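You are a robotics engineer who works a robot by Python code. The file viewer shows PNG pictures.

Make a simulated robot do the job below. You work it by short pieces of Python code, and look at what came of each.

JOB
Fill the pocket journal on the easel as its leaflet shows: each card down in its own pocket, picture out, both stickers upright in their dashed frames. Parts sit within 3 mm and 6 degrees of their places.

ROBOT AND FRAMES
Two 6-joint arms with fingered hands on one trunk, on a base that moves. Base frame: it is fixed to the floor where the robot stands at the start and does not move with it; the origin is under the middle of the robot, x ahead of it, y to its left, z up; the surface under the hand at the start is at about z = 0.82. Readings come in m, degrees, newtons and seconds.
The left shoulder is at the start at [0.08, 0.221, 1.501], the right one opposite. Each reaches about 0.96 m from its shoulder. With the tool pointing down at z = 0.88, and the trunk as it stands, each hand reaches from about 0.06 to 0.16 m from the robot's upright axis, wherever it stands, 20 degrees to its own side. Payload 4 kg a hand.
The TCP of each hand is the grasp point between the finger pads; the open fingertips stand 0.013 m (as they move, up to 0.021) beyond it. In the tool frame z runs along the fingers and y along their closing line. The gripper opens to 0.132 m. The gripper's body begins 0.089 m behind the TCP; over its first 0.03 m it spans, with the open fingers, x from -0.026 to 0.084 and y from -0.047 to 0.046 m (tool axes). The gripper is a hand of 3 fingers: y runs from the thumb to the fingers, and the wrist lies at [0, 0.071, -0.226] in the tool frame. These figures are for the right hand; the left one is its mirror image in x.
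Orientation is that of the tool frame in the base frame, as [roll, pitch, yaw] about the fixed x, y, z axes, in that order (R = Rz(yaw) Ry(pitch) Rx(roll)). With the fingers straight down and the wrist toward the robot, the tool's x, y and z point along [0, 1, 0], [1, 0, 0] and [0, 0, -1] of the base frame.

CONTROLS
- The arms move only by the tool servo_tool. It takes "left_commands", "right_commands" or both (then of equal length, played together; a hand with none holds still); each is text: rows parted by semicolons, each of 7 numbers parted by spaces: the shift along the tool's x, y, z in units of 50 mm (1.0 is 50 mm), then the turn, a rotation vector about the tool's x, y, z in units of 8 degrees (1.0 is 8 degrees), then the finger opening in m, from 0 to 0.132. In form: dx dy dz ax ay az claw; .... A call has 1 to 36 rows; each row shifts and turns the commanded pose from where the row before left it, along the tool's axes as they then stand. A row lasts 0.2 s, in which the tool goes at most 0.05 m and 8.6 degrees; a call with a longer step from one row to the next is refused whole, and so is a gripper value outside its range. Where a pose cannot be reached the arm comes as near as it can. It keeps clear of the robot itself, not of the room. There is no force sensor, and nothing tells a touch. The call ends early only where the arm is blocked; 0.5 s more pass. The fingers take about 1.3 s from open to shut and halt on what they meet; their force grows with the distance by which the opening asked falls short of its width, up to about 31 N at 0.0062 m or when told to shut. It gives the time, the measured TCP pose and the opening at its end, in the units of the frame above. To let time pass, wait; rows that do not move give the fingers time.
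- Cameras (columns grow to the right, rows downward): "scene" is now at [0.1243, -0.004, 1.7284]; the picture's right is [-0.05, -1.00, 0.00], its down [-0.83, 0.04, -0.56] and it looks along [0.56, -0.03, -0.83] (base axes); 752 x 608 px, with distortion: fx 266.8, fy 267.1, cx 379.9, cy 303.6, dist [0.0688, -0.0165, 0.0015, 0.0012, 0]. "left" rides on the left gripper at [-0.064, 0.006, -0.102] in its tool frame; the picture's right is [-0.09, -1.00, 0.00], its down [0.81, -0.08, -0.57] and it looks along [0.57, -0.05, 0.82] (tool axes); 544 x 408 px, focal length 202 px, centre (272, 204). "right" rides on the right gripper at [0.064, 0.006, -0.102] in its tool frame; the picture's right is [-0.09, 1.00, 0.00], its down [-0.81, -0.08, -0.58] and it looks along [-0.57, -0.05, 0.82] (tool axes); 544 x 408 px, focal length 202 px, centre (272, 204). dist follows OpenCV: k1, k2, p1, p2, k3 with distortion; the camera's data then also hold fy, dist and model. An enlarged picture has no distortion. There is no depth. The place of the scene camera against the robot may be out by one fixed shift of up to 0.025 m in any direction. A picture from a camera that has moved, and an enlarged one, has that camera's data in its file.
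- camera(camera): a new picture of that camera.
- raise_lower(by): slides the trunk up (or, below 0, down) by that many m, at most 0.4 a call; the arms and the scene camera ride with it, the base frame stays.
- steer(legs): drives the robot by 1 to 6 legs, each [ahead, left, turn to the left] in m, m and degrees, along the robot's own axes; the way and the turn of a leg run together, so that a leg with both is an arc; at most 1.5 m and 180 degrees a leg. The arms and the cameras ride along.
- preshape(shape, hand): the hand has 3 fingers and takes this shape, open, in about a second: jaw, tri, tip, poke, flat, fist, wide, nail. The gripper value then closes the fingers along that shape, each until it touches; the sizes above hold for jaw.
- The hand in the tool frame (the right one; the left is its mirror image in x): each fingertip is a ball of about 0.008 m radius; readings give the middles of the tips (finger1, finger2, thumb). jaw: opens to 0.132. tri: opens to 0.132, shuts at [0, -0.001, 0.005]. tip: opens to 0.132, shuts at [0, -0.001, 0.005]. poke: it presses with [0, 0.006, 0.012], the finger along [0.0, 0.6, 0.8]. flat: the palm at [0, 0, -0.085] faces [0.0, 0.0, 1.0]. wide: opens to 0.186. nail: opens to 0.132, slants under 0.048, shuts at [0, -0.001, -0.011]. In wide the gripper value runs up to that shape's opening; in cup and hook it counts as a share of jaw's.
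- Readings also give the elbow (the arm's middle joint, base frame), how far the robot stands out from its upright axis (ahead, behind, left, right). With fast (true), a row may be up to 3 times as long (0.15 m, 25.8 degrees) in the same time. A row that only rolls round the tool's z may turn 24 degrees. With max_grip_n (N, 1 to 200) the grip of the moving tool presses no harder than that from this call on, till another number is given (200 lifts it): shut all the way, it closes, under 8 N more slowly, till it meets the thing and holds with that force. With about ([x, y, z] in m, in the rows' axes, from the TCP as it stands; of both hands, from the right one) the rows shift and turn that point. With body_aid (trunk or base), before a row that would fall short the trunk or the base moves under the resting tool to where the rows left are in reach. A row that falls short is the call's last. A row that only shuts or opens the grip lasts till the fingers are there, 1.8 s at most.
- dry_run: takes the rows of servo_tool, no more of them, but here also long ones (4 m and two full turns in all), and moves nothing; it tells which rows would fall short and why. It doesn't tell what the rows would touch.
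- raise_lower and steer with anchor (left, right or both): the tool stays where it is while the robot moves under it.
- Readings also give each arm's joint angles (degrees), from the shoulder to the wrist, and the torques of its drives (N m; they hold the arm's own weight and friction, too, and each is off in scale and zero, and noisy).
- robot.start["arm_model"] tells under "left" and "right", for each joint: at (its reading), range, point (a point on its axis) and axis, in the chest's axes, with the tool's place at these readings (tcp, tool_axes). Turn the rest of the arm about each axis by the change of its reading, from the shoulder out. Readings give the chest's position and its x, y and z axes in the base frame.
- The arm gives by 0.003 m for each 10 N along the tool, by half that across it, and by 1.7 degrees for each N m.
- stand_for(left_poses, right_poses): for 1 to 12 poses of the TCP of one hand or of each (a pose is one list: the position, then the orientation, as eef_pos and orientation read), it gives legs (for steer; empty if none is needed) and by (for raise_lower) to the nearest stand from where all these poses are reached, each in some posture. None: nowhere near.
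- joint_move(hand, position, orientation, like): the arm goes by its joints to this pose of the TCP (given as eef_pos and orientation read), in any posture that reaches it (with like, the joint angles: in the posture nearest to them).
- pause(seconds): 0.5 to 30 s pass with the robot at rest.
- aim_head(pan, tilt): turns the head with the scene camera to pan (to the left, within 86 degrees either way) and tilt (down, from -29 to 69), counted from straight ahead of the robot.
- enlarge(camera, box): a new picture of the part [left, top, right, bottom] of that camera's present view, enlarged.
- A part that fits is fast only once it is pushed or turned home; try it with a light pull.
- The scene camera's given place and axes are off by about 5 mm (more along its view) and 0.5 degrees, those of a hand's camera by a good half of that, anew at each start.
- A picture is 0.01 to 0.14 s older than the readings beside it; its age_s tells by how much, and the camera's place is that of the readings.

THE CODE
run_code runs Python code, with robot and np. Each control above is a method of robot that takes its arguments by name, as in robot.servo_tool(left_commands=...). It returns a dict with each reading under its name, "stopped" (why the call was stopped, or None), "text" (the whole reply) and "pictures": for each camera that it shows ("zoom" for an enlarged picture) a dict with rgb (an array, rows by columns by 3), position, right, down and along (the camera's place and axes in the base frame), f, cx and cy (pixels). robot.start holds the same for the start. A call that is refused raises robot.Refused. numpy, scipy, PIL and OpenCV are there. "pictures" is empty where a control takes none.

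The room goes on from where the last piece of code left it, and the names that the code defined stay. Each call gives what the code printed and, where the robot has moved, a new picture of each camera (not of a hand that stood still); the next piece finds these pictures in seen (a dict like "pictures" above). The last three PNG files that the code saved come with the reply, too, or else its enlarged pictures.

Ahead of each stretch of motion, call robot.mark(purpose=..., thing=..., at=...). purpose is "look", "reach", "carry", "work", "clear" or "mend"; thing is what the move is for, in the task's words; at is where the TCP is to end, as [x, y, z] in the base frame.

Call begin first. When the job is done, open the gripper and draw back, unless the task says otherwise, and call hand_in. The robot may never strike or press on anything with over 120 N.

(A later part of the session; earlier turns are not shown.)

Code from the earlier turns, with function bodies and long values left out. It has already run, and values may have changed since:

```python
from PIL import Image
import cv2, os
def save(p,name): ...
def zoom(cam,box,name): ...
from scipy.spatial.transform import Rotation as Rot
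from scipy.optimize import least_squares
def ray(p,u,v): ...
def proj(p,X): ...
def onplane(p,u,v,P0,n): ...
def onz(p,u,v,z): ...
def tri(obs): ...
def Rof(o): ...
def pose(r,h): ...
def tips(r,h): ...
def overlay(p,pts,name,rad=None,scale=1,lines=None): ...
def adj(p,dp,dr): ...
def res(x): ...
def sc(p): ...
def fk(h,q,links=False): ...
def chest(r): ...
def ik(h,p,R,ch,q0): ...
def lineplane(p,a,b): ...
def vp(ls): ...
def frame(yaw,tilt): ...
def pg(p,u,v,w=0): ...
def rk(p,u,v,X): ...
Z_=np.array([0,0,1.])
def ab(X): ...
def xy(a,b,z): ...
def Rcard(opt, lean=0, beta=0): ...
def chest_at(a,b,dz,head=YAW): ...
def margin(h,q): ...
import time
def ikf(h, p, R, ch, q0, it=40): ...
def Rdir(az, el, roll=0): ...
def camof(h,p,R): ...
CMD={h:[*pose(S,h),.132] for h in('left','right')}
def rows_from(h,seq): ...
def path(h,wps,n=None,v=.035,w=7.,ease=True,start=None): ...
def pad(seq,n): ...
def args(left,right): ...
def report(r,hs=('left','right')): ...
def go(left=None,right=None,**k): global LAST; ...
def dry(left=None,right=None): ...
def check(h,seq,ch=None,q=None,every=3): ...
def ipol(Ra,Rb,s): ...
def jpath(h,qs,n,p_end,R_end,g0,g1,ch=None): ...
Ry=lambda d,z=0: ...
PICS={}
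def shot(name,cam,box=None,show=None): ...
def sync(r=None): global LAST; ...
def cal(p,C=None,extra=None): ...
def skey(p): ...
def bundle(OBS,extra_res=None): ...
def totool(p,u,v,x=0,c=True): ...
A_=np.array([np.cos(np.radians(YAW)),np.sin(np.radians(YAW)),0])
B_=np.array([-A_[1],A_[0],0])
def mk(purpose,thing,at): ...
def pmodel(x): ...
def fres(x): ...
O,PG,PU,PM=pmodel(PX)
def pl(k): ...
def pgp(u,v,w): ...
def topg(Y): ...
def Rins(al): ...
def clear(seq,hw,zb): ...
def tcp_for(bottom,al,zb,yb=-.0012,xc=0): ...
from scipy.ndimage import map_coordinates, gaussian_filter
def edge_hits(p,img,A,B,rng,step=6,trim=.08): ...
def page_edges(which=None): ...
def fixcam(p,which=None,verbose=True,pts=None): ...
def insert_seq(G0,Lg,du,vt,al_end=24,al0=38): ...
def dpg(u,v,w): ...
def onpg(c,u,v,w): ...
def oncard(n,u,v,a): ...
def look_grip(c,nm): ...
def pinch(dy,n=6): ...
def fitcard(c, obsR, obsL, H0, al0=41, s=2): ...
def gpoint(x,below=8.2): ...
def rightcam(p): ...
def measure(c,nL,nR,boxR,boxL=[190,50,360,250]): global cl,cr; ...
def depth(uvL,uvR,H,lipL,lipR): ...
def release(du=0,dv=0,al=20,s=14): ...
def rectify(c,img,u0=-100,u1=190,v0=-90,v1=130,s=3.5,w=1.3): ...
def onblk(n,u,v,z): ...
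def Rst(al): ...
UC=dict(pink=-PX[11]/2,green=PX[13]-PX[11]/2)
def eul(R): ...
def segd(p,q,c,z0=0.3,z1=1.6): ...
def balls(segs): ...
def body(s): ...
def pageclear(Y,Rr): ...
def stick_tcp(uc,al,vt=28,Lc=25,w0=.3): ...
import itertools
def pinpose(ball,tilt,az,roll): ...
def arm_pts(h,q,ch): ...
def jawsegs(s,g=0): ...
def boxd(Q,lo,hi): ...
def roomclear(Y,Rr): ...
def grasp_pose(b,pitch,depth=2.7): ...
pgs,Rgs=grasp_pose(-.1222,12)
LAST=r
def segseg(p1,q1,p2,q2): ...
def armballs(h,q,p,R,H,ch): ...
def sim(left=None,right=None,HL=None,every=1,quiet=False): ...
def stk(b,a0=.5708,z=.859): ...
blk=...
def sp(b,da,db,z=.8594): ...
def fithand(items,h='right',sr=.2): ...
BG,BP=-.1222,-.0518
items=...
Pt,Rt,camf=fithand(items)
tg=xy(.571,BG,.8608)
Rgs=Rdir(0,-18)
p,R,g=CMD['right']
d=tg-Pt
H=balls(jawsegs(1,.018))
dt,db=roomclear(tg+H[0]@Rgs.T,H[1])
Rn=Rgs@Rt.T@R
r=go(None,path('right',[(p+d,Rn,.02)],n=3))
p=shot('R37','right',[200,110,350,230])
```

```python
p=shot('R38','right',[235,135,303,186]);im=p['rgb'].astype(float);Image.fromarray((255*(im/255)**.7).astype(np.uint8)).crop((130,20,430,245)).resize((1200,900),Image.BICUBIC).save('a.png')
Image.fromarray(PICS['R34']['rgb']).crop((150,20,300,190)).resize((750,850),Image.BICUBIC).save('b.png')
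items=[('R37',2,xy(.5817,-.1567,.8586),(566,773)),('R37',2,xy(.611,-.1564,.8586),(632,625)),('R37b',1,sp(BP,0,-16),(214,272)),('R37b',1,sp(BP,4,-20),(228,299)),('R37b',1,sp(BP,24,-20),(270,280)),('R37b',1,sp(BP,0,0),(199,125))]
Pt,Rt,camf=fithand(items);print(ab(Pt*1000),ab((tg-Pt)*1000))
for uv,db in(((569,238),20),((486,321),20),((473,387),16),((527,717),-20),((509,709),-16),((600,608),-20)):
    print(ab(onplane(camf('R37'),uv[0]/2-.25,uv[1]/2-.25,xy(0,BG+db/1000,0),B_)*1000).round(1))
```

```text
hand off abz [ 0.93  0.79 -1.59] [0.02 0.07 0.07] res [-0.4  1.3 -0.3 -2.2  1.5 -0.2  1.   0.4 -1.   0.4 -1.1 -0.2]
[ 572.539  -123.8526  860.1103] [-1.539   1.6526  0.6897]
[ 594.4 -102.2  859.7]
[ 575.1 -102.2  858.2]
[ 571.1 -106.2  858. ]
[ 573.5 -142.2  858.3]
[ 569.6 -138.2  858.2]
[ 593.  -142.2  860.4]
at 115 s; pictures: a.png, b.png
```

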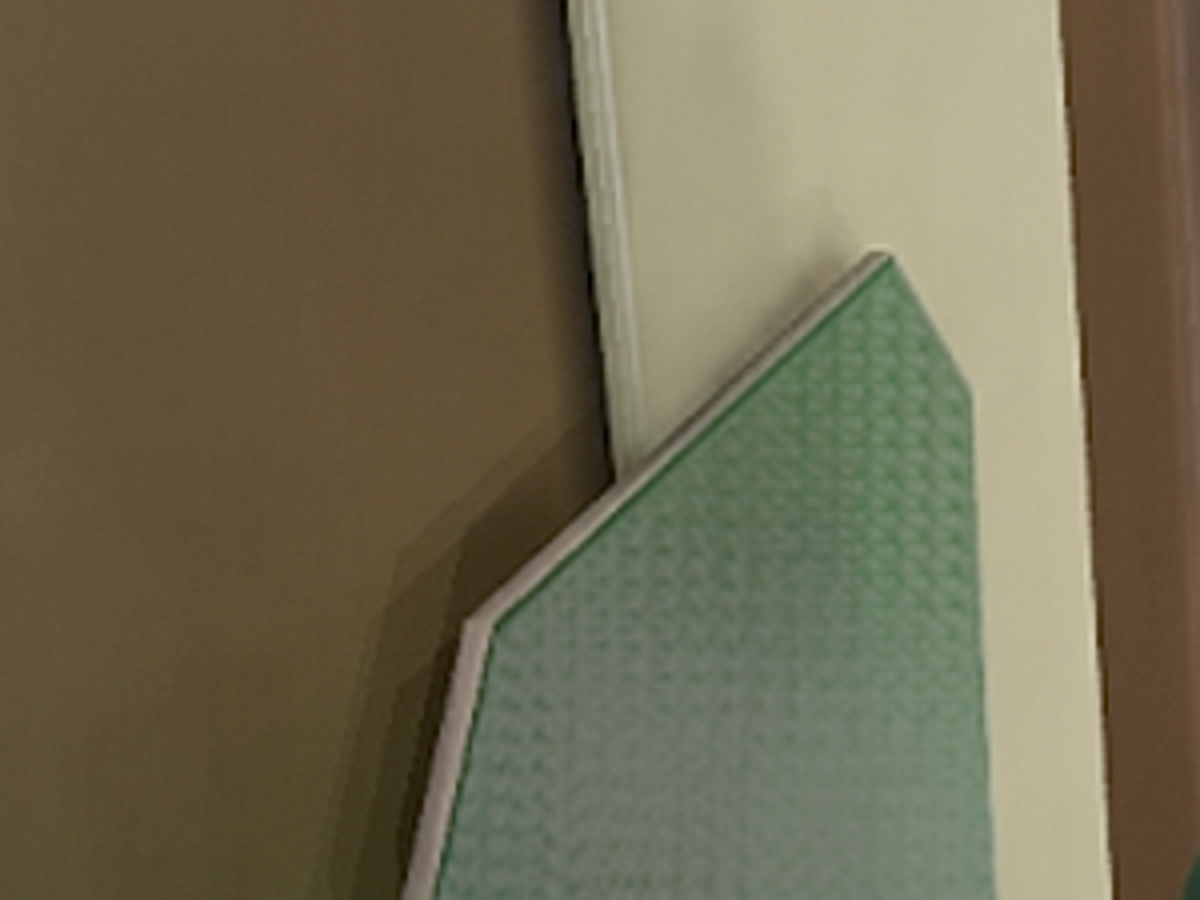

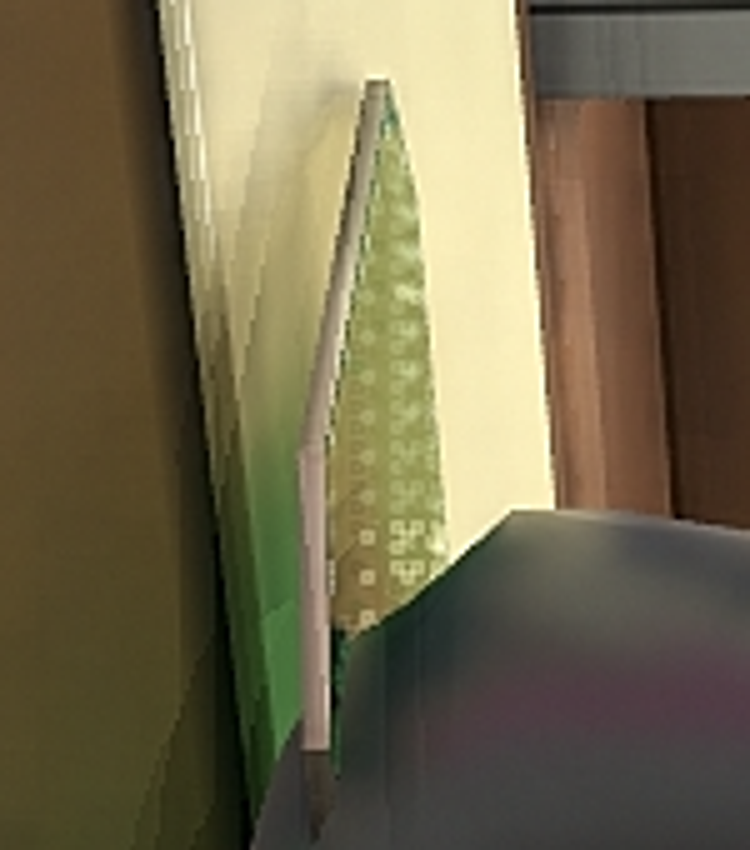

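```python
for uv,db in(((353.3,84.3),20),((253.3,177.5),20)):print(ab(onplane(camf('R38'),*uv,xy(0,BG+db/1000,0),B_)*1000).round(1))
p,R,g=CMD['right']
r=go(None,[(p+xy(-.0014,.0012,0),R,.02)])
p=shot('R39','right',[200,110,350,230]);shot('R39b','right',[200,0,350,130])
def autofit(pairs,ref):
    # carry the points marked in an earlier picture over to a new one by patch matching
    out=[]
    for (n0,s,Y,uv) in ref:
        n1=pairs[n0];a=PICS[n0]['rgb'];b=PICS[n1]['rgb'];u,v=(np.array(uv)+.5)/s-.5;iu,iv=int(round(u)),int(round(v));h=14
        if min(iu,iv)<h or iv+h>=408:continue
        T_=a[iv-h:iv+h+1,iu-h:iu+h+1];x0,y0=max(0,iu-45),max(0,iv-45);W=b[y0:iv+46,x0:iu+46]
        m=cv2.matchTemplate(W,T_,cv2.TM_CCOEFF_NORMED);j,i=np.unravel_index(m.argmax(),m.shape)
        sub=lambda l,c,r:.5*(l-r)/(l-2*c+r)
        di=sub(*m[j,i-1:i+2]) if 0<i<m.shape[1]-1 else 0;dj=sub(*m[j-1:j+2,i]) if 0<j<m.shape[0]-1 else 0
        if m.max()>.8:out.append((n1,1,Y,(x0+i+di+h+u-iu,y0+j+dj+h+v-iv)))
    return out
REF=items
Pt,Rt,camf=fithand(autofit({'R37':'R39','R37b':'R39b'},REF));print(ab(Pt*1000),ab((tg-Pt)*1000))
overlay(camf('R39'),[],'a.png',.008,2,lines=[stk(BG,z=.8594),stk(BP,z=.8594)]+blk)
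```

```text
[ 593.4 -102.2  860.2]
[ 575.1 -102.2  858.3]
right abz [ 0.5707 -0.1241  0.8597] err mm [ 0.6 -1.3 -2.1] deg [-0.14  0.1   0.23] grip 0.0194 q [-51.9, -15.1, 0.0, 114.6, -18.3, -72.6, 35.1]
stopped None t 118.0
hand off abz [ 1.6  -0.1  -1.17] [0.02 0.06 0.1 ] res [-0.8  2.2 -0.  -3.3  1.3 -0.5  1.5  0.4 -1.   0.2 -1.3  0.2]
[ 572.3223 -124.2429  858.5346] [-1.3223  2.0429  2.2654]
at 118 s; pictures: scene, a.png
```

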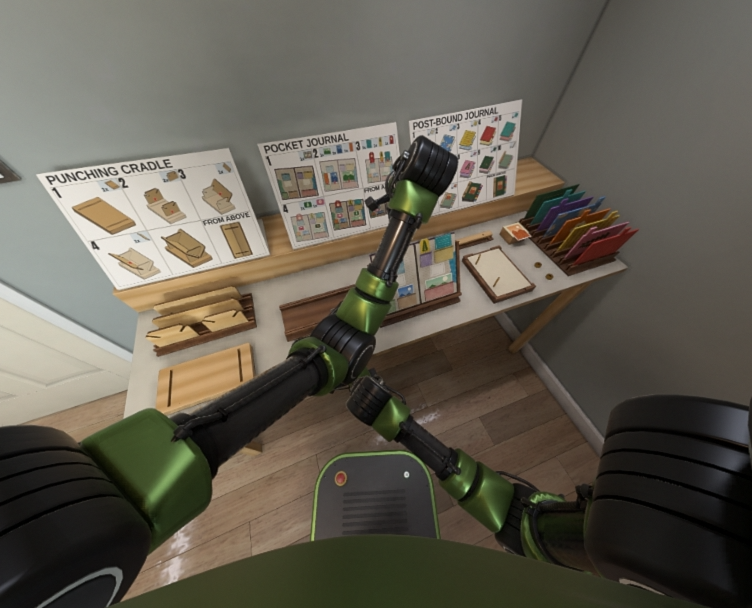

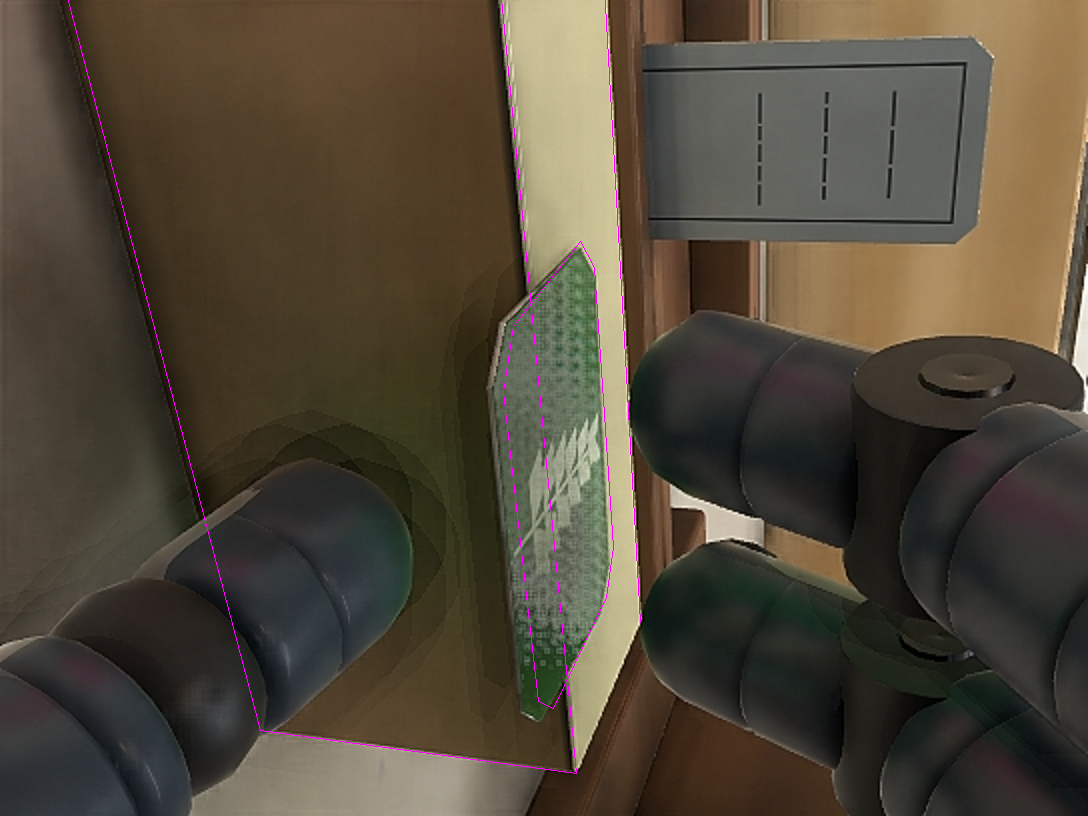

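```python
p,R,g=CMD['right']
r=go(None,[(p+xy(-.0017,.0012,.0015),R,.02)])
p=shot('R40','right',[200,110,350,230]);shot('R40b','right',[200,0,350,130])
Pt,Rt,camf=fithand(autofit({'R37':'R40','R37b':'R40b'},REF));print(ab(Pt*1000),ab((tg-Pt)*1000))
e=ab((Pt-tg)*1000)
if -1.2<e[0]<.5 and -1.8<e[2]<1.3:
    p,R,g=CMD['right'];r=go(None,[(p,R,0.)],max_grip_n=5);print(r['right_fingertips'])
    p=shot('R41','right',[200,110,350,230],'b.png')
overlay(camf('R40'),[],'a.png',.008,2,lines=[stk(BG,z=.8594),stk(BP,z=.8594)]+blk)
```

```text
right abz [ 0.569  -0.1212  0.8621] err mm [-0.   0.4 -1.2] deg [-0.1   0.   -0.07] grip 0.0194 q [-52.3, -15.2, 0.0, 114.9, -18.4, -72.9, 35.5]
stopped None t 121.0
hand off abz [ 0.94 -0.08 -0.45] [0.01 0.07 0.05] res [-0.4  1.5 -0.4 -2.   1.2 -0.5  1.6  0.2 -1.1 -0.1 -1.2  0.4]
[ 569.9006 -121.2322  861.6538] [ 1.0994 -0.9678 -0.8538]
right abz [ 0.5689 -0.1211  0.8625] err mm [-0.1  0.4 -0.8] deg [-0.1   0.    0.03] grip 0.0001 q [-52.3, -15.3, 0.0, 114.9, -18.4, -72.9, 35.5]
stopped None t 122.8
[[0.0123, 0.0065, 0.0044], [-0.0119, 0.0071, 0.0055], [0.0006, -0.0078, 0.0036]]
at 123 s; pictures: scene, right, b.png, a.png
```

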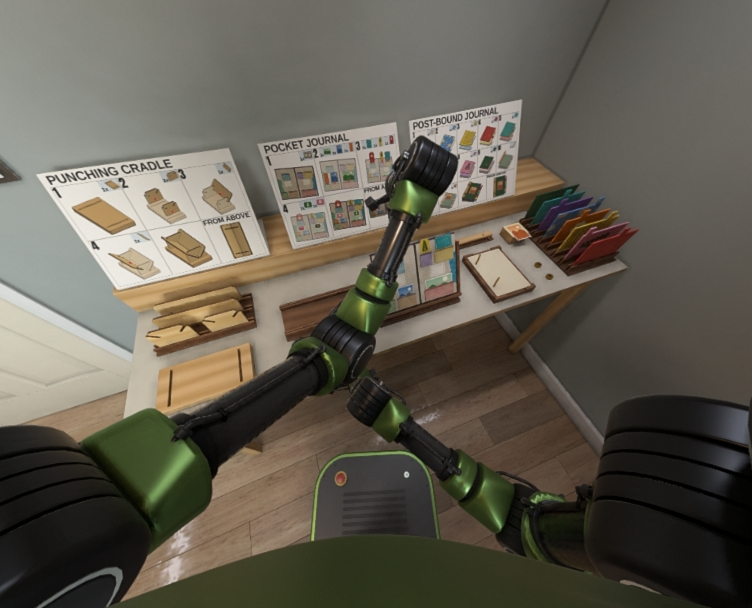

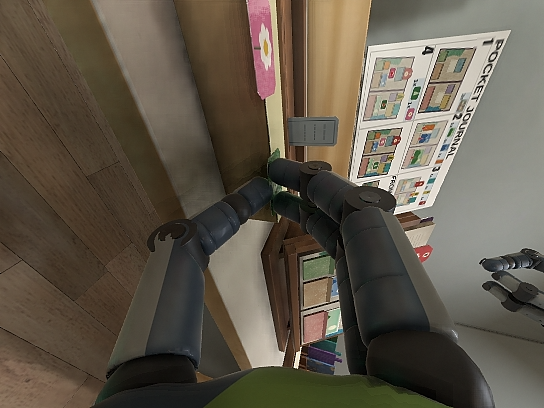

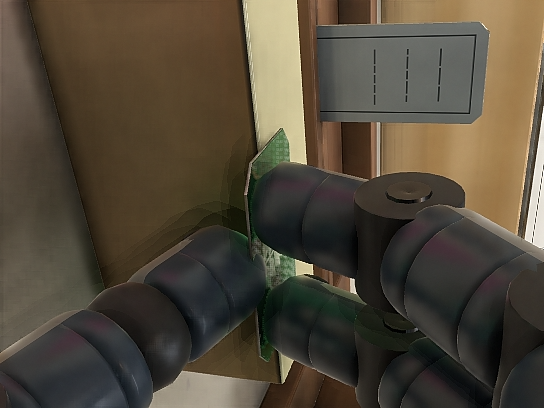

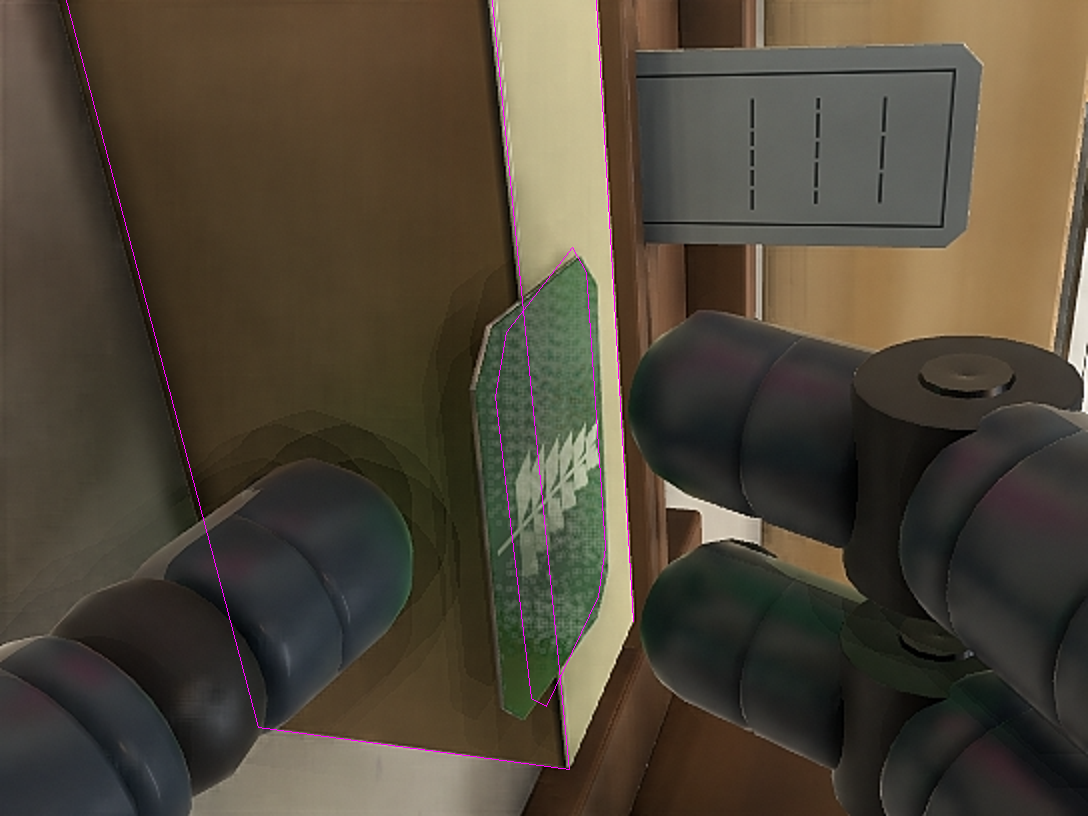

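```python
p,R,g=CMD['right']
mk('carry','green sticker',stick_tcp(UC['green'],46,Lc=24)[0])
r=go(None,path('right',[(p+Z_*.012,R,0.),(p+Z_*.032-A_*.004,R,0.)],v=.007));print(r['right_fingertips'])
p=shot('R42','right',[225,135,325,230]);im=p['rgb'].astype(float);Image.fromarray((255*(im/255)**.7).astype(np.uint8)).resize((1088,816),Image.BICUBIC).save('a.png')
```

```text
right abz [ 0.5631 -0.1219  0.8939] err mm [-1.5 -0.9 -1.4] deg [-0.1   0.   -0.07] grip 0.0001 q [-52.8, -15.3, 0.0, 120.3, -18.2, -78.1, 34.3]
stopped None t 124.5
[[0.0123, 0.0065, 0.0044], [-0.0129, 0.0053, 0.005], [0.0006, -0.0078, 0.0036]]
at 124 s; pictures: scene, right, a.png
```

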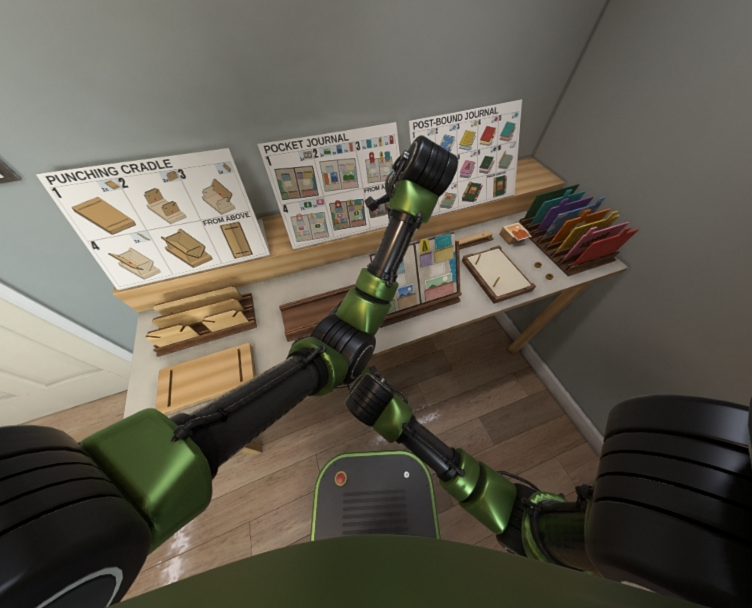

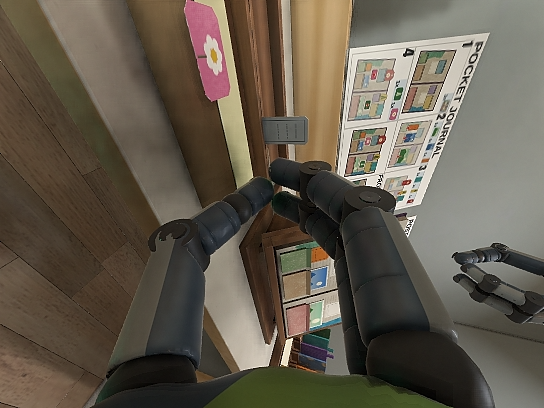

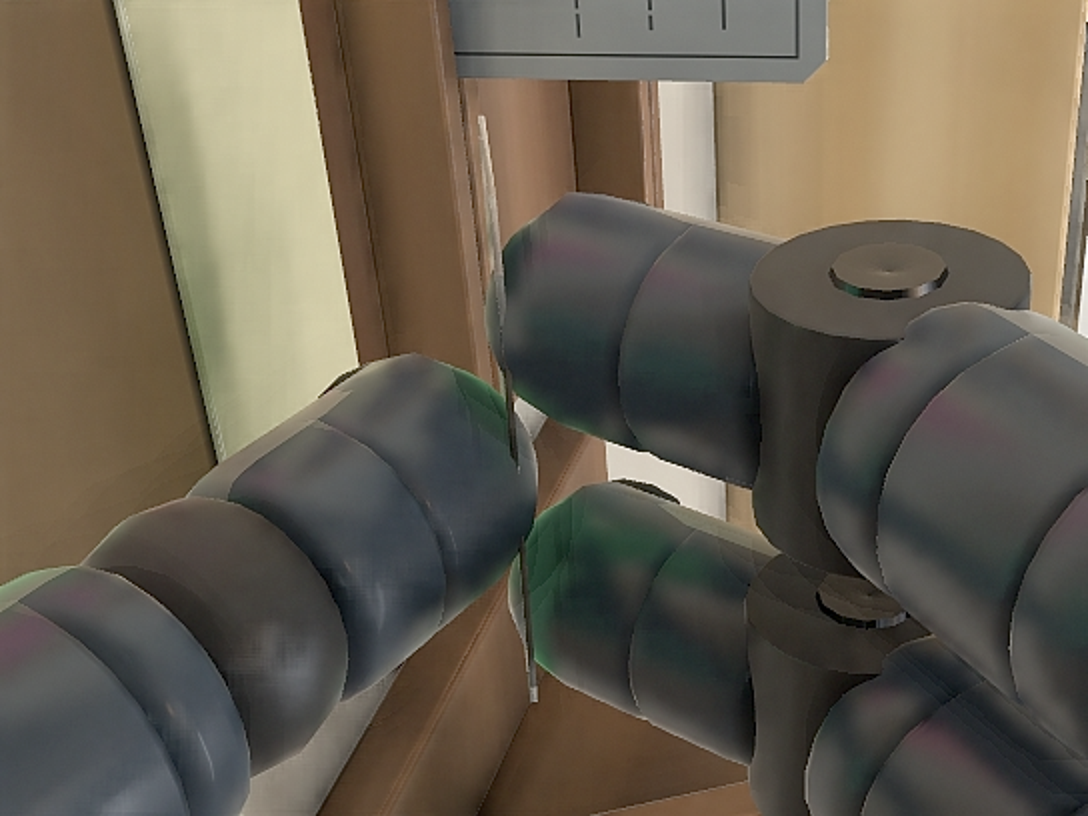

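```python
mk('reach','green sticker (to press it on)',pgp(UC['green'],27,12))
r=robot.preshape(shape='poke',hand='left');LAST=r
print(r['left_fingertips'],r['left_grip_width'],r['right_grip_width'],r['right_fingertips'],ab(pose(r,'left')[0]))
shot('R43','right',[440,220,544,340],'a.png');shot('L43','left',None,'b.png')
```

```text
[[-0.0114, 0.0127, -0.0205], [0.0126, 0.0131, -0.0207], [0.0001, 0.026, -0.012]] 0.0 0.0001 [[0.0123, 0.0065, 0.0044], [-0.0129, 0.0053, 0.005], [0.0006, -0.0078, 0.0036]] [ 0.7126 -0.3148  1.1149]
at 126 s; pictures: scene, left, a.png, b.png
```

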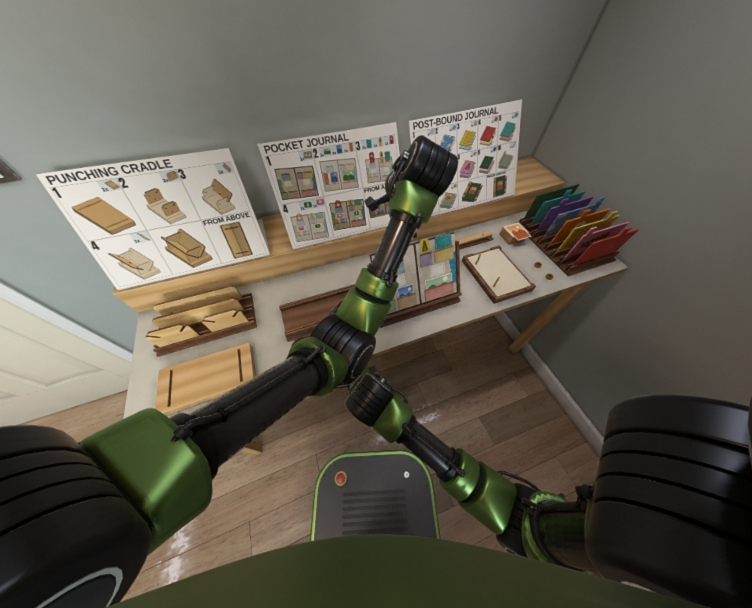

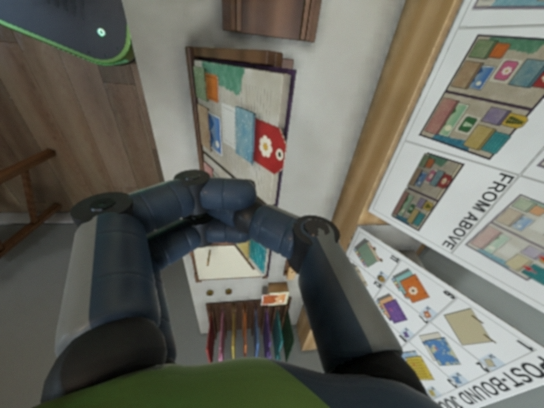

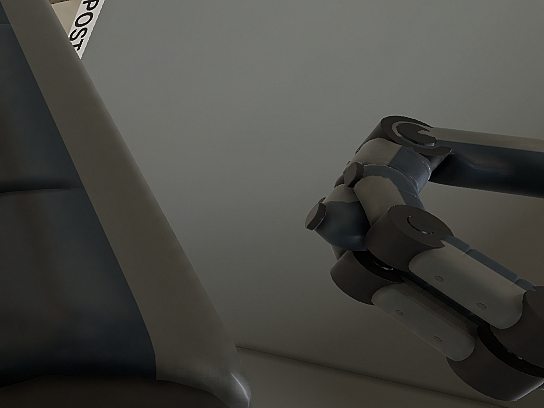

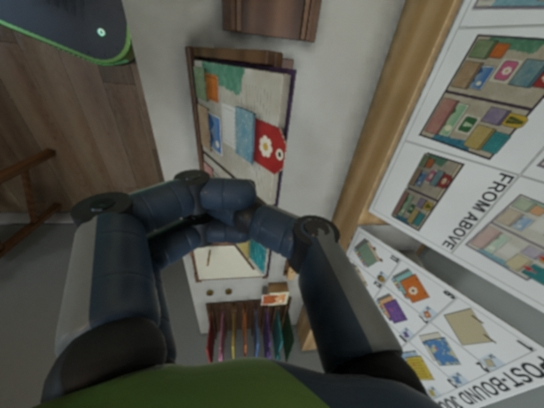

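```python
pokesegs=[((0,1,5.6),(0,-11,-10.4),8,9.5),((0,-11,-10.4),(0,-33,-41),9.5,11.5),((0,-33,-41),(0,-32,-89),11.5,13)]+[sg for x in(-12,12) for sg in(((x,32,-89),(x,56,-40),13,12),((x,56,-40),(x,33,-18),12,10),((x,33,-18),(x,13,-20.5),10,8))]+body(-1)
HP=balls(pokesegs)
HR=balls(jawsegs(1,.002))
ZF=27.5   # sticker's far edge beyond the TCP, to be measured
def place_pose(uc,vt,w,al=43):
    R=Rst(al);return pgp(uc,vt,w)-R@np.array([0,-.0019,ZF/1000]),R
ppl,Rpl=place_pose(UC['green'],25,9)
p,R,g=CMD['right']
Rq=path('right',[(xy(.568,-.19,.925),ipol(R,Rpl,.35),0),(xy(.595,-.32,.945),ipol(R,Rpl,.85),0),(ppl+dpg(-30,-12,20),Rpl,0),(ppl,Rpl,0)],v=.03)
pw,Rw=pinpose((UC['green']-15,50,62),52,130,5)
pl0,Rl0,_=CMD['left']
Lq=path('left',[(xy(.675,-.36,1.09),ipol(Rl0,Rw,.5),.132),(pw,Rw,.132)],v=.02,w=6)
print(len(Rq),len(Lq))
Lq=[(pl0,Rl0,.132)]*max(4,len(Rq)-len(Lq)+1)+Lq
sim(Lq,Rq,HL=HP);t=robot.dry_run(**args(Lq,Rq))['text'];print(t[:300])
```

```text
14 12
row, arm-arm, Lpage, Rpage, Rtable, Rblock, Lmargin, Rmargin, ikerr
[[  0   7  44  52  48  27  16  27   0]
 [  1  20  44  51  54  36  16  25   0]
 [  2  41  44  50  60  50  16  23   0]
 [  3  64  44  44  63  66  16  23   0]
 [  4  86  44  71  64  86  17  24   0]
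 [  5 106  53  62  66 108  20  26   0]
 [  6 126  53  57  66 119  23  28   0]
 [  7 137  52  52  63 129  26  31   0]
 [  8 120  52  48  61 146  26  33   0]
 [  9 105  52  45  59 166  25  35   0]
 [ 10  89  51  39  57 187  25  38   0]
 [ 11  75  51  28  54 206  25  42   0]
 [ 12  57  51  17  52 220  25  45   0]
 [ 13  39  51  12  52 225  24  46   0]
 [ 14  24  51  12  52 225  24  46   0]
 [ 15  20  51  12  52 225  23  46   0]]
min [ 0.   6.6 44.  12.3 47.6 27.  16.5 23.3  0. ] ql [ -40.   25.    0.   95.  -16.  -51. -149.] qr [ 14.  -8.   0. 101.  48. -41. -54.]
every row is in reach
left fingertips at the last pose, as now bent (base frame): [[0.736, -0.193, 1.023], [0.727, -0.214, 1.03], [0.724, -0.204, 1.013]]
right fingertips at the last pose, as now bent (base frame): [[0.761, -0.218, 0.964], [0.769, -0.24, 0.963], [0.768, -0.228, 0.949]]
at 126 s; pictures: scene
```

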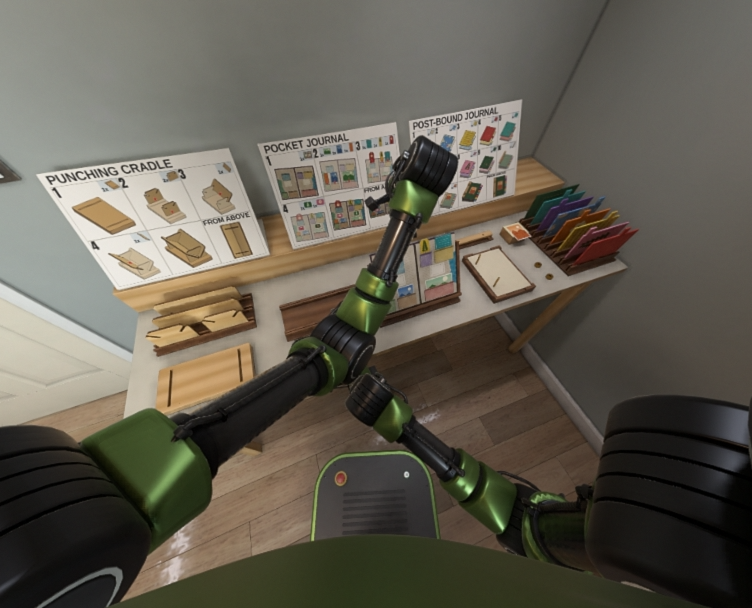

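```python
pw,Rw=pinpose((UC['green']-20,62,58),52,130,5)
Lq=path('left',[(xy(.68,-.36,1.09),ipol(Rl0,Rw,.5),.132),(pw,Rw,.132)],v=.02,w=6)
Lq=[(pl0,Rl0,.132)]*max(3,len(Rq)-len(Lq)+1)+Lq
sim(Lq,Rq,HL=HP,quiet=True)
mk('carry','green sticker',ppl)
r=go(Lq,Rq);print(r['left_fingertips'],r['right_fingertips'])
shot('R44','right',[190,80,360,230],'a.png');shot('L44','left',[180,100,360,260],'b.png')
```

```text
min [ 0.   6.6 44.  12.3 47.6 27.  16.5 23.3  0. ] ql [ -39.   26.    0.   95.  -14.  -52. -150.] qr [ 14.  -8.   0. 101.  48. -41. -54.]
left abz [ 0.6573 -0.4315  1.0243] err mm [0.4 1.2 0.3] deg [-0.1   0.15 -0.06] grip 0.0 q [-39.2, 25.5, 0.0, 96.9, -14.0, -52.6, -150.3]
right abz [ 0.6552 -0.4543  0.955 ] err mm [ 0.8  0.9 -1.1] deg [-0.1   0.3   0.34] grip 0.0001 q [14.4, -8.1, 0.0, 102.0, 48.4, -41.9, -54.2]
stopped None t 129.9
[[-0.012, 0.0136, -0.0217], [0.012, 0.014, -0.0216], [0.0008, 0.027, -0.0136]] [[0.0109, 0.006, 0.0041], [-0.0129, 0.0053, 0.005], [0.0006, -0.0078, 0.0036]]
at 130 s; pictures: scene, right, left, a.png, b.png
```

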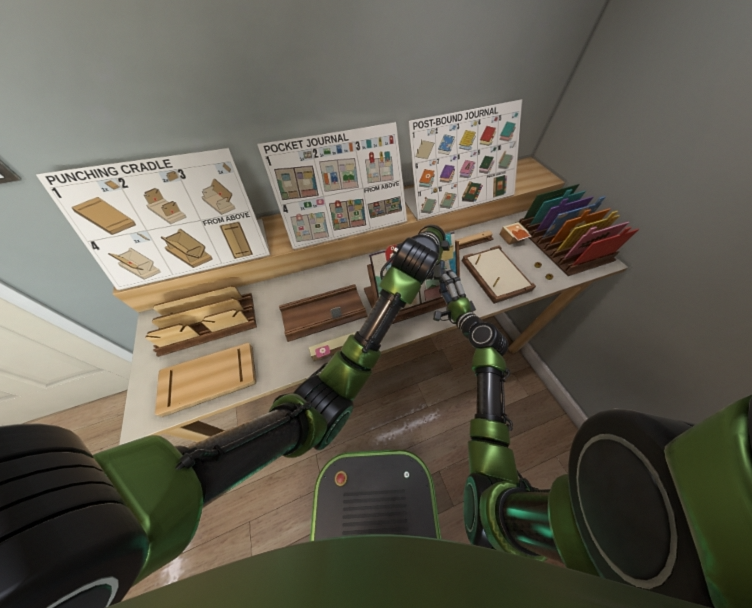

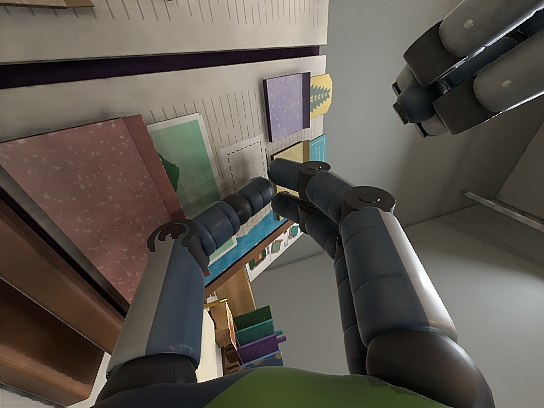

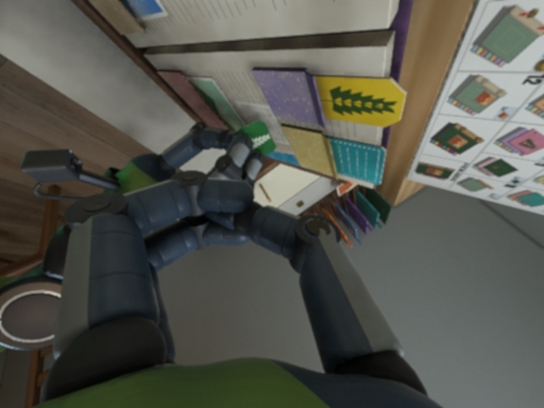

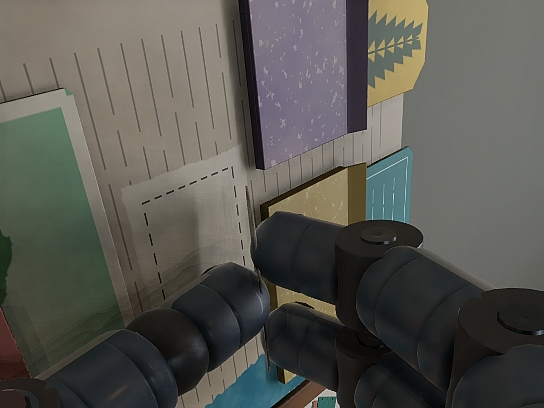

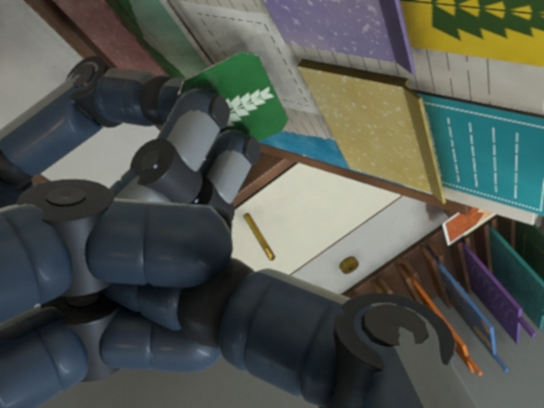

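```python
def pinpose2(ball,tilt,az,roll,off):
    p,R=pinpose((0,0,0),tilt,az,roll);return pgp(*ball)-R@np.array(off)/1000,R
ch=chest(LAST);pr_,Rr_=place_pose(UC['green'],28,.4);YR=pr_+HR[0]@Rr_.T
keep=np.linalg.norm(HR[0],axis=1)<.3
from scipy.spatial import cKDTree
def search(H,off,nskip,label):
    cand=[];dtip=np.linalg.norm(H[0]-np.array(off)/1000,axis=1);far=dtip>.018;mid=dtip>.006
    for tilt,az,roll in itertools.product(range(20,75,7),range(30,220,12),range(-180,180,15)):
        p,R=pinpose2((UC['green'],27.5,12),tilt,az,roll,off);Y=p+H[0]@R.T
        dp=pageclear(Y,H[1])[far].min()
        if dp<3:continue
        dh=(np.linalg.norm(Y[:,None]-YR[None],axis=2)-H[1][:,None]-HR[1][None]).min(1)*1000
        if dh[mid].min()>2:cand.append((min(dp,dh[far].min()),dp,dh.min(),dh[far].min(),tilt,az,roll))
    cand.sort(reverse=True);out=[]
    for cd in cand[:260]:
        qs=[]
        for u in UC.values():
            p,R=pinpose2((u,27.5,12),*cd[4:],off);q,e=ikf('left',p,R,ch,LAST['left_joint angles'],it=25)
            if e>1 or margin('left',q)<6:break
            qs.append(q.round(0).astype(int).tolist())
        if len(qs)==2:out.append((cd,qs))
        if len(out)>=6:break
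    print(label,len(cand))
    for cd,qs in out:print('  ',np.round(cd,1).tolist(),qs)
t0=time.time()
search(HP,(0,1,5.6),4,'poke')
for g in(.06,.09,.132):
    H=balls(jawsegs(-1,g));search(H,(0,-7.8-g*500,4.3),4,'thumb %.3f'%g)
H=balls(jawsegs(-1,.132))
for xx in(-12,12):search(H,(xx,7.5+66,5),4,'finger %d'%xx)
print(time.time()-t0)
```

```text
poke 2
thumb 0.060 143
   [10.0, 11.4, 2.7, 10.0, 41.0, 102.0, 30.0] [[-38, 15, 0, 107, -21, -64, -165], [-45, 31, 0, 80, -30, -59, -154]]
   [9.5, 9.5, 2.7, 10.1, 48.0, 114.0, 15.0] [[-34, 12, 0, 109, -13, -61, -160], [-43, 28, 0, 84, -23, -55, -148]]
   [8.6, 13.1, 2.7, 8.6, 34.0, 102.0, 30.0] [[-41, 13, 0, 106, -32, -60, -160], [-48, 30, 0, 79, -41, -56, -148]]
   [7.6, 7.6, 2.7, 9.1, 55.0, 126.0, 0.0] [[-30, 9, 0, 110, -4, -53, -156], [-40, 24, 0, 88, -16, -48, -143]]
   [7.5, 13.7, 2.6, 7.5, 34.0, 114.0, 30.0] [[-38, 9, 0, 109, -25, -51, -165], [-46, 26, 0, 84, -37, -48, -151]]
   [6.5, 10.7, 2.3, 6.5, 41.0, 102.0, -45.0] [[-46, 32, 0, 83, -54, -101, -90], [-51, 57, 0, 37, -53, -92, -70]]
thumb 0.090 204
   [8.1, 10.0, 2.6, 8.1, 48.0, 102.0, -45.0] [[-45, 33, 0, 83, -48, -103, -94], [-50, 58, 0, 37, -47, -92, -75]]
   [8.0, 8.0, 2.7, 9.2, 55.0, 90.0, 30.0] [[-37, 23, 0, 101, -19, -84, -161], [-44, 40, 0, 72, -25, -75, -150]]
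   [7.9, 7.9, 2.7, 9.4, 55.0, 78.0, 45.0] [[-40, 28, 0, 95, -25, -89, -165], [-46, 47, 0, 61, -29, -79, -153]]
   [7.9, 7.9, 2.7, 9.4, 55.0, 102.0, -45.0] [[-42, 34, 0, 84, -41, -104, -100], [-48, 57, 0, 40, -41, -92, -82]]
   [7.4, 7.9, 2.3, 7.4, 55.0, 114.0, -60.0] [[-41, 30, 0, 92, -37, -102, -93], [-47, 50, 0, 56, -37, -93, -78]]
   [6.8, 12.0, 2.1, 6.8, 41.0, 102.0, -45.0] [[-47, 32, 0, 82, -55, -102, -89], [-52, 59, 0, 32, -53, -92, -67]]
thumb 0.132 202
   [8.4, 10.2, 2.7, 8.4, 55.0, 102.0, -45.0] [[-44, 34, 0, 84, -42, -105, -98], [-50, 58, 0, 39, -41, -93, -80]]
   [8.2, 8.2, 2.7, 11.2, 62.0, 90.0, 30.0] [[-35, 24, 0, 103, -14, -91, -160], [-43, 40, 0, 74, -18, -81, -151]]
   [8.2, 8.2, 2.7, 9.6, 62.0, 102.0, -45.0] [[-42, 35, 0, 86, -35, -106, -105], [-47, 57, 0, 44, -34, -93, -89]]
   [8.2, 8.2, 2.7, 9.6, 62.0, 78.0, 45.0] [[-39, 30, 0, 94, -23, -97, -161], [-46, 48, 0, 61, -26, -85, -149]]
   [7.6, 8.2, 2.5, 7.6, 62.0, 114.0, -60.0] [[-40, 30, 0, 94, -30, -103, -99], [-46, 48, 0, 60, -31, -92, -86]]
   [7.6, 8.2, 2.5, 7.6, 62.0, 66.0, 60.0] [[-42, 34, 0, 87, -30, -100, -165], [-48, 56, 0, 45, -31, -86, -151]]
finger -12 1
finger 12 1
17.121779441833496
at 130 s; pictures: none, as the robot has not moved
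```

```python
for g in(.0,.06,.132): sim([(CMD['left'][0],CMD['left'][1],g)],None,quiet=True)
cl=fixcam(PICS['L44'],['pu','ye']);cr=fixcam(PICS['R44'],['pu'],pts=dict(puBR=(265,169),puTR=(347,134),fRBL=(144,203),fRTL=(232,166),yeBL=(270,208)))
shot('L44z','left',[215,105,305,173]);shot('R44z','right',[225,135,315,203])
def same(c,p):
    q=dict(p);q.update({k:c[k] for k in('position','right','down','along')});return q
fr=lambda k:[[PM[k+n] for n in('BL','TL','TR','BR','BL')]]
ln=pl('pu')+pl('ye')+fr('fR')
def ov(c,name,lines,gam=.7,pts=[]):
    q=dict(c);q['rgb']=(255*(c['rgb']/255.)**gam).astype(np.uint8);overlay(q,pts,name,.008,2,lines)
ov(same(cl,PICS['L44z']),'a.png',ln);ov(same(cr,PICS['R44z']),'b.png',ln)
```

```text
min [  0.   27.5  41.8  12.3  51.7 225.2  21.7  46.    0.1] ql [ -39.   26.    0.   96.  -14.  -52. -150.] qr [ 14.  -8.   0. 101.  48. -41. -54.]
min [  0.   12.5  32.3  12.3  51.7 225.2  21.7  46.    0.1] ql [ -39.   26.    0.   96.  -14.  -52. -150.] qr [ 14.  -8.   0. 101.  48. -41. -54.]
min [  0.   13.4  20.2  12.3  51.7 225.2  21.7  46.    0.1] ql [ -39.   26.    0.   96.  -14.  -52. -150.] qr [ 14.  -8.   0. 101.  48. -41. -54.]
cam fix [ 1.9 -3.3 -0. ] [0.03 0.15 0.34] n 146 med px 0.4115364225045266
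cam fix [ 0.2 -0.6  0.7] [ 0.04  0.05 -0.01] n 90 med px 0.16906978121351773
at 130 s; pictures: a.png, b.png
```

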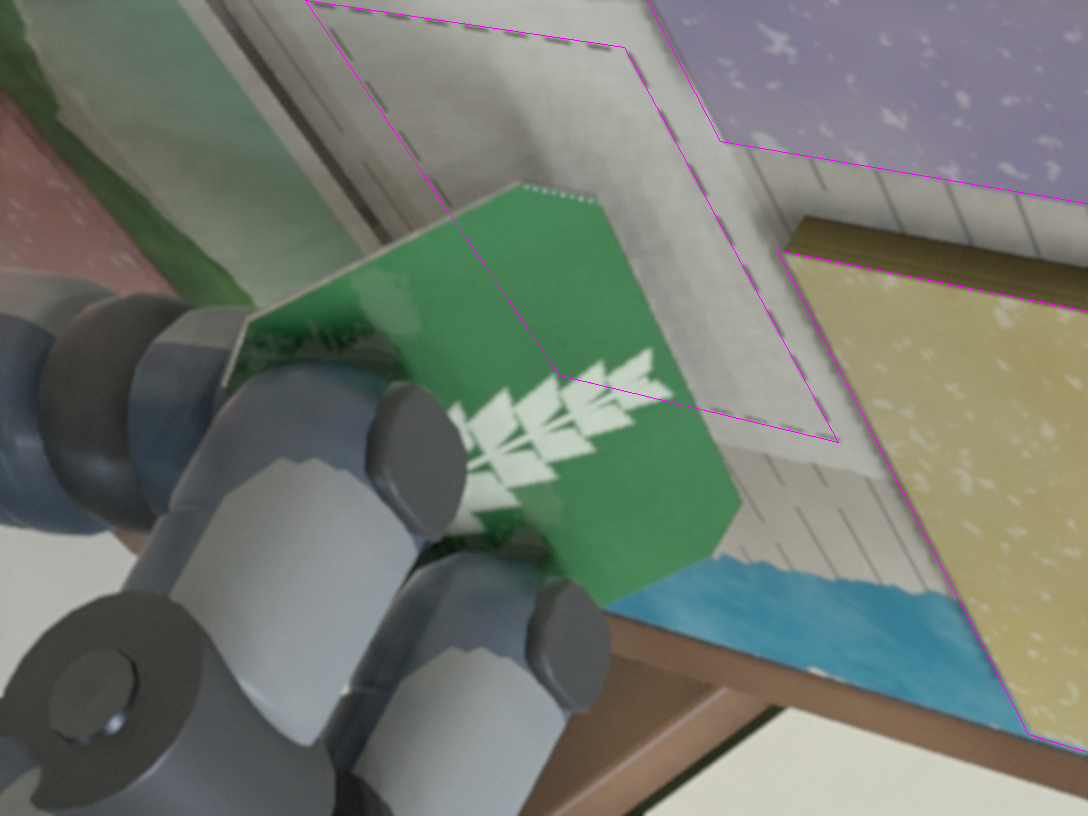

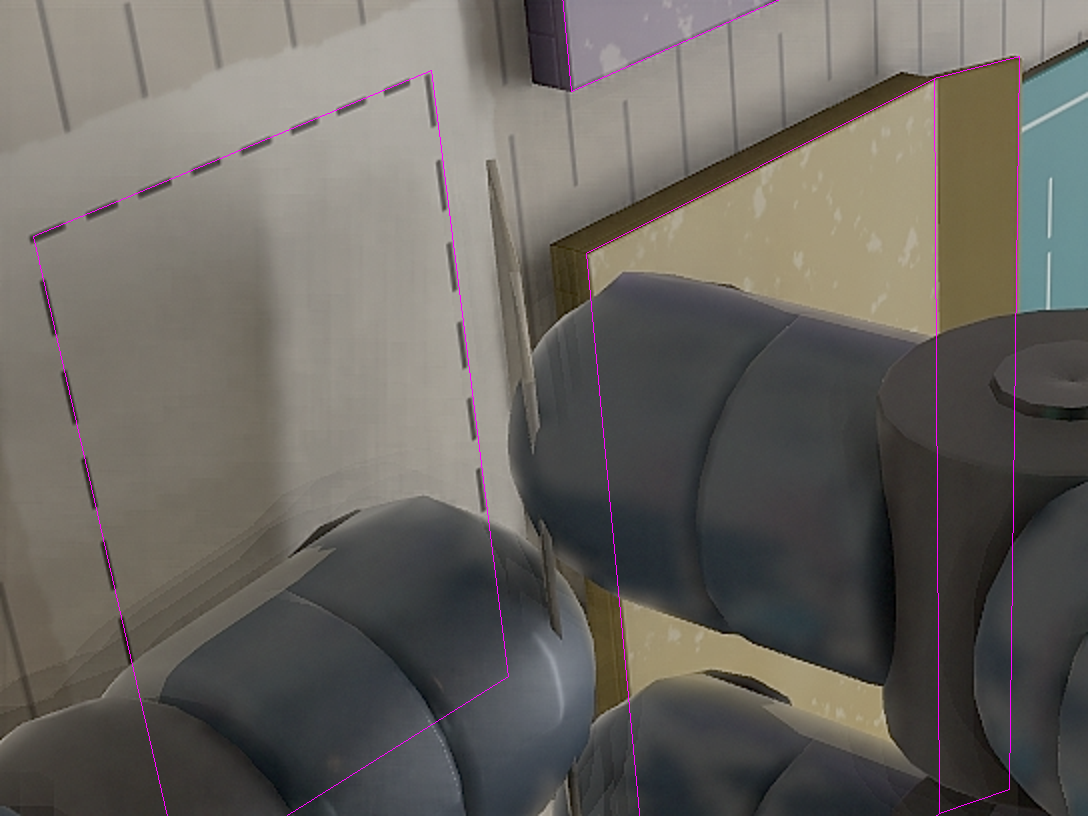

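```python
def dash_hits(c,k,rng=4):
    g=gaussian_filter(c['rgb'].astype(float).mean(2),.8);out=[];d=np.arange(-rng-3,rng+3.01,.25);cs=[PM[k+n] for n in('BL','TL','TR','BR','BL')]
    for A,B in zip(cs,cs[1:]):
        a,b=proj(c,[A,B]);n=np.array([a[1]-b[1],b[0]-a[0]]);n/=np.linalg.norm(n)
        for t in np.linspace(.03,.97,50):
            Y=A+(B-A)*t;u=proj(c,Y)[0]
            if not(9<u[0]<534 and 9<u[1]<398):continue
            P=u+d[:,None]*n;pr=map_coordinates(g,[P[:,1],P[:,0]],order=1);i=12+np.argmin(pr[12:-12]);lo,hi=pr[i-12],pr[i+12]
            if min(lo,hi)-pr[i]>.13*min(lo,hi) and abs(lo-hi)<.15*lo and min(lo,hi)>50:out.append((Y,u+d[i]*n,n))
    return out
def refine(c,which,k):
    q0=dict(c);x=np.zeros(6);img=gaussian_filter(c['rgb'].astype(float),(.7,.7,0))
    for rng in(5,3):
        q=adj(q0,x[:3],x[3:]);Hs=[(A+(B-A)*t,uv,n) for A,B in page_edges(which) for t,uv,n,g in edge_hits(q,img,A,B,rng,step=12)];D=dash_hits(q,k,rng)
        Y,UV,N=map(np.array,zip(*(Hs+D)));wt=np.r_[np.full(len(Hs),.4),np.ones(len(D))]
        f=lambda x:np.r_[((proj(adj(q0,x[:3],x[3:]),Y)-UV)*N).sum(1)*wt/1.5,x[:3]/.0008,x[3:]/np.radians(.15)]
        x=least_squares(f,x,loss='cauchy',f_scale=1,x_scale=.001).x
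    print('refine',(x[:3]*1000).round(1),np.degrees(x[3:]).round(2),len(Hs),len(D));return adj(q0,x[:3],x[3:])
CH=4.
SPT=dict(NL=(-20,-28+CH),FL=(-20,-CH),TL=(-20+CH,0),TR=(20-CH,0),FR=(20,-CH),NR=(20,-28+CH),BL=(-20+CH,-28),BR=(20-CH,-28),BM=(0,-28))
def stpts(x,face=.6):
    M=Rot.from_euler('zyx',[x[5],x[4],-x[3]],degrees=True).as_matrix()
    return {k:pgp(*(x[:3]+M@np.array([a,b,face]))) for k,(a,b) in SPT.items()}
def fitst(obs,x0,sig=(3,3,3,6,3,4)):
    # x: middle of the top edge (under side) u,v,w; angle to the page; twist; turn in its plane
    x0=np.array(x0,float)
    def f(x):
        r=[]
        for c,face,d in obs:
            P=stpts(x,face)
            for k,uv in d.items(): r+=list(proj(c,P[k])[0]-((np.array(uv)+.5)/2-.5))
        return np.r_[r,(x-x0)/np.array(sig)]
    so=least_squares(f,x0);print('sticker',so.x.round(2),'res',so.fun[:-6].round(1));return so.x
def stline(x,face=.6):
    P=stpts(x,face);return [[P[k] for k in('BL','NL','FL','TL','TR','FR','NR','BR','BL')]]
zl=refine(same(cl,PICS['L44z']),['pu','ye'],'fR');zr=refine(same(cr,PICS['R44z']),['pu','ye'],'fR')
xs=fitst([(zl,.6,dict(NL=(248,323),FL=(523,185),TL=(599,203),TR=(741,506),FR=(716,554),BL=(226,385))),(zr,.3,dict(FL=(492,160),NL=(517,272),BL=(530,382)))],[UC['green'],25,9,47,0,0])
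ov(zl,'a.png',ln+stline(xs));ov(zr,'b.png',ln+stline(xs,.3))
P,R=pose(LAST,'right');Pc=P+(zr['position']-cal(PICS['R44z'])['position'])
print({k:(R.T@(v-Pc)*1000).round(1) for k,v in stpts(xs,.3).items()})
```

```text
refine [-0.6  1.8  1.5] [-0.07  0.01 -0.12] 59 80
refine [-0.7  0.   0.3] [0.04 0.08 0.04] 57 74
sticker [116.22  25.2    7.18  48.1    0.14  -4.36] res [ 1.1 -0.7 -0.7 -0.2  0.  -0.6  1.2 -1.2 -1.9  1.3  0.1  1.6  0.9 -0.2 -0.8  0.2 -0.1 -0.1]
{'NL': array([19.6, -0.5,  6.4]), 'FL': array([17.9, -2.2, 26.3]), 'TL': array([13.6, -2.5, 29.9]), 'TR': array([-18.3,  -2.3,  27.3]), 'FR': array([-21.9,  -2. ,  23. ]), 'NR': array([-20.3,  -0.3,   3.2]), 'BL': array([15.9, -0.2,  2.1]), 'BR': array([-16. ,   0. ,  -0.5]), 'BM': array([-0. , -0.1,  0.8])}
at 130 s; pictures: a.png, b.png
```

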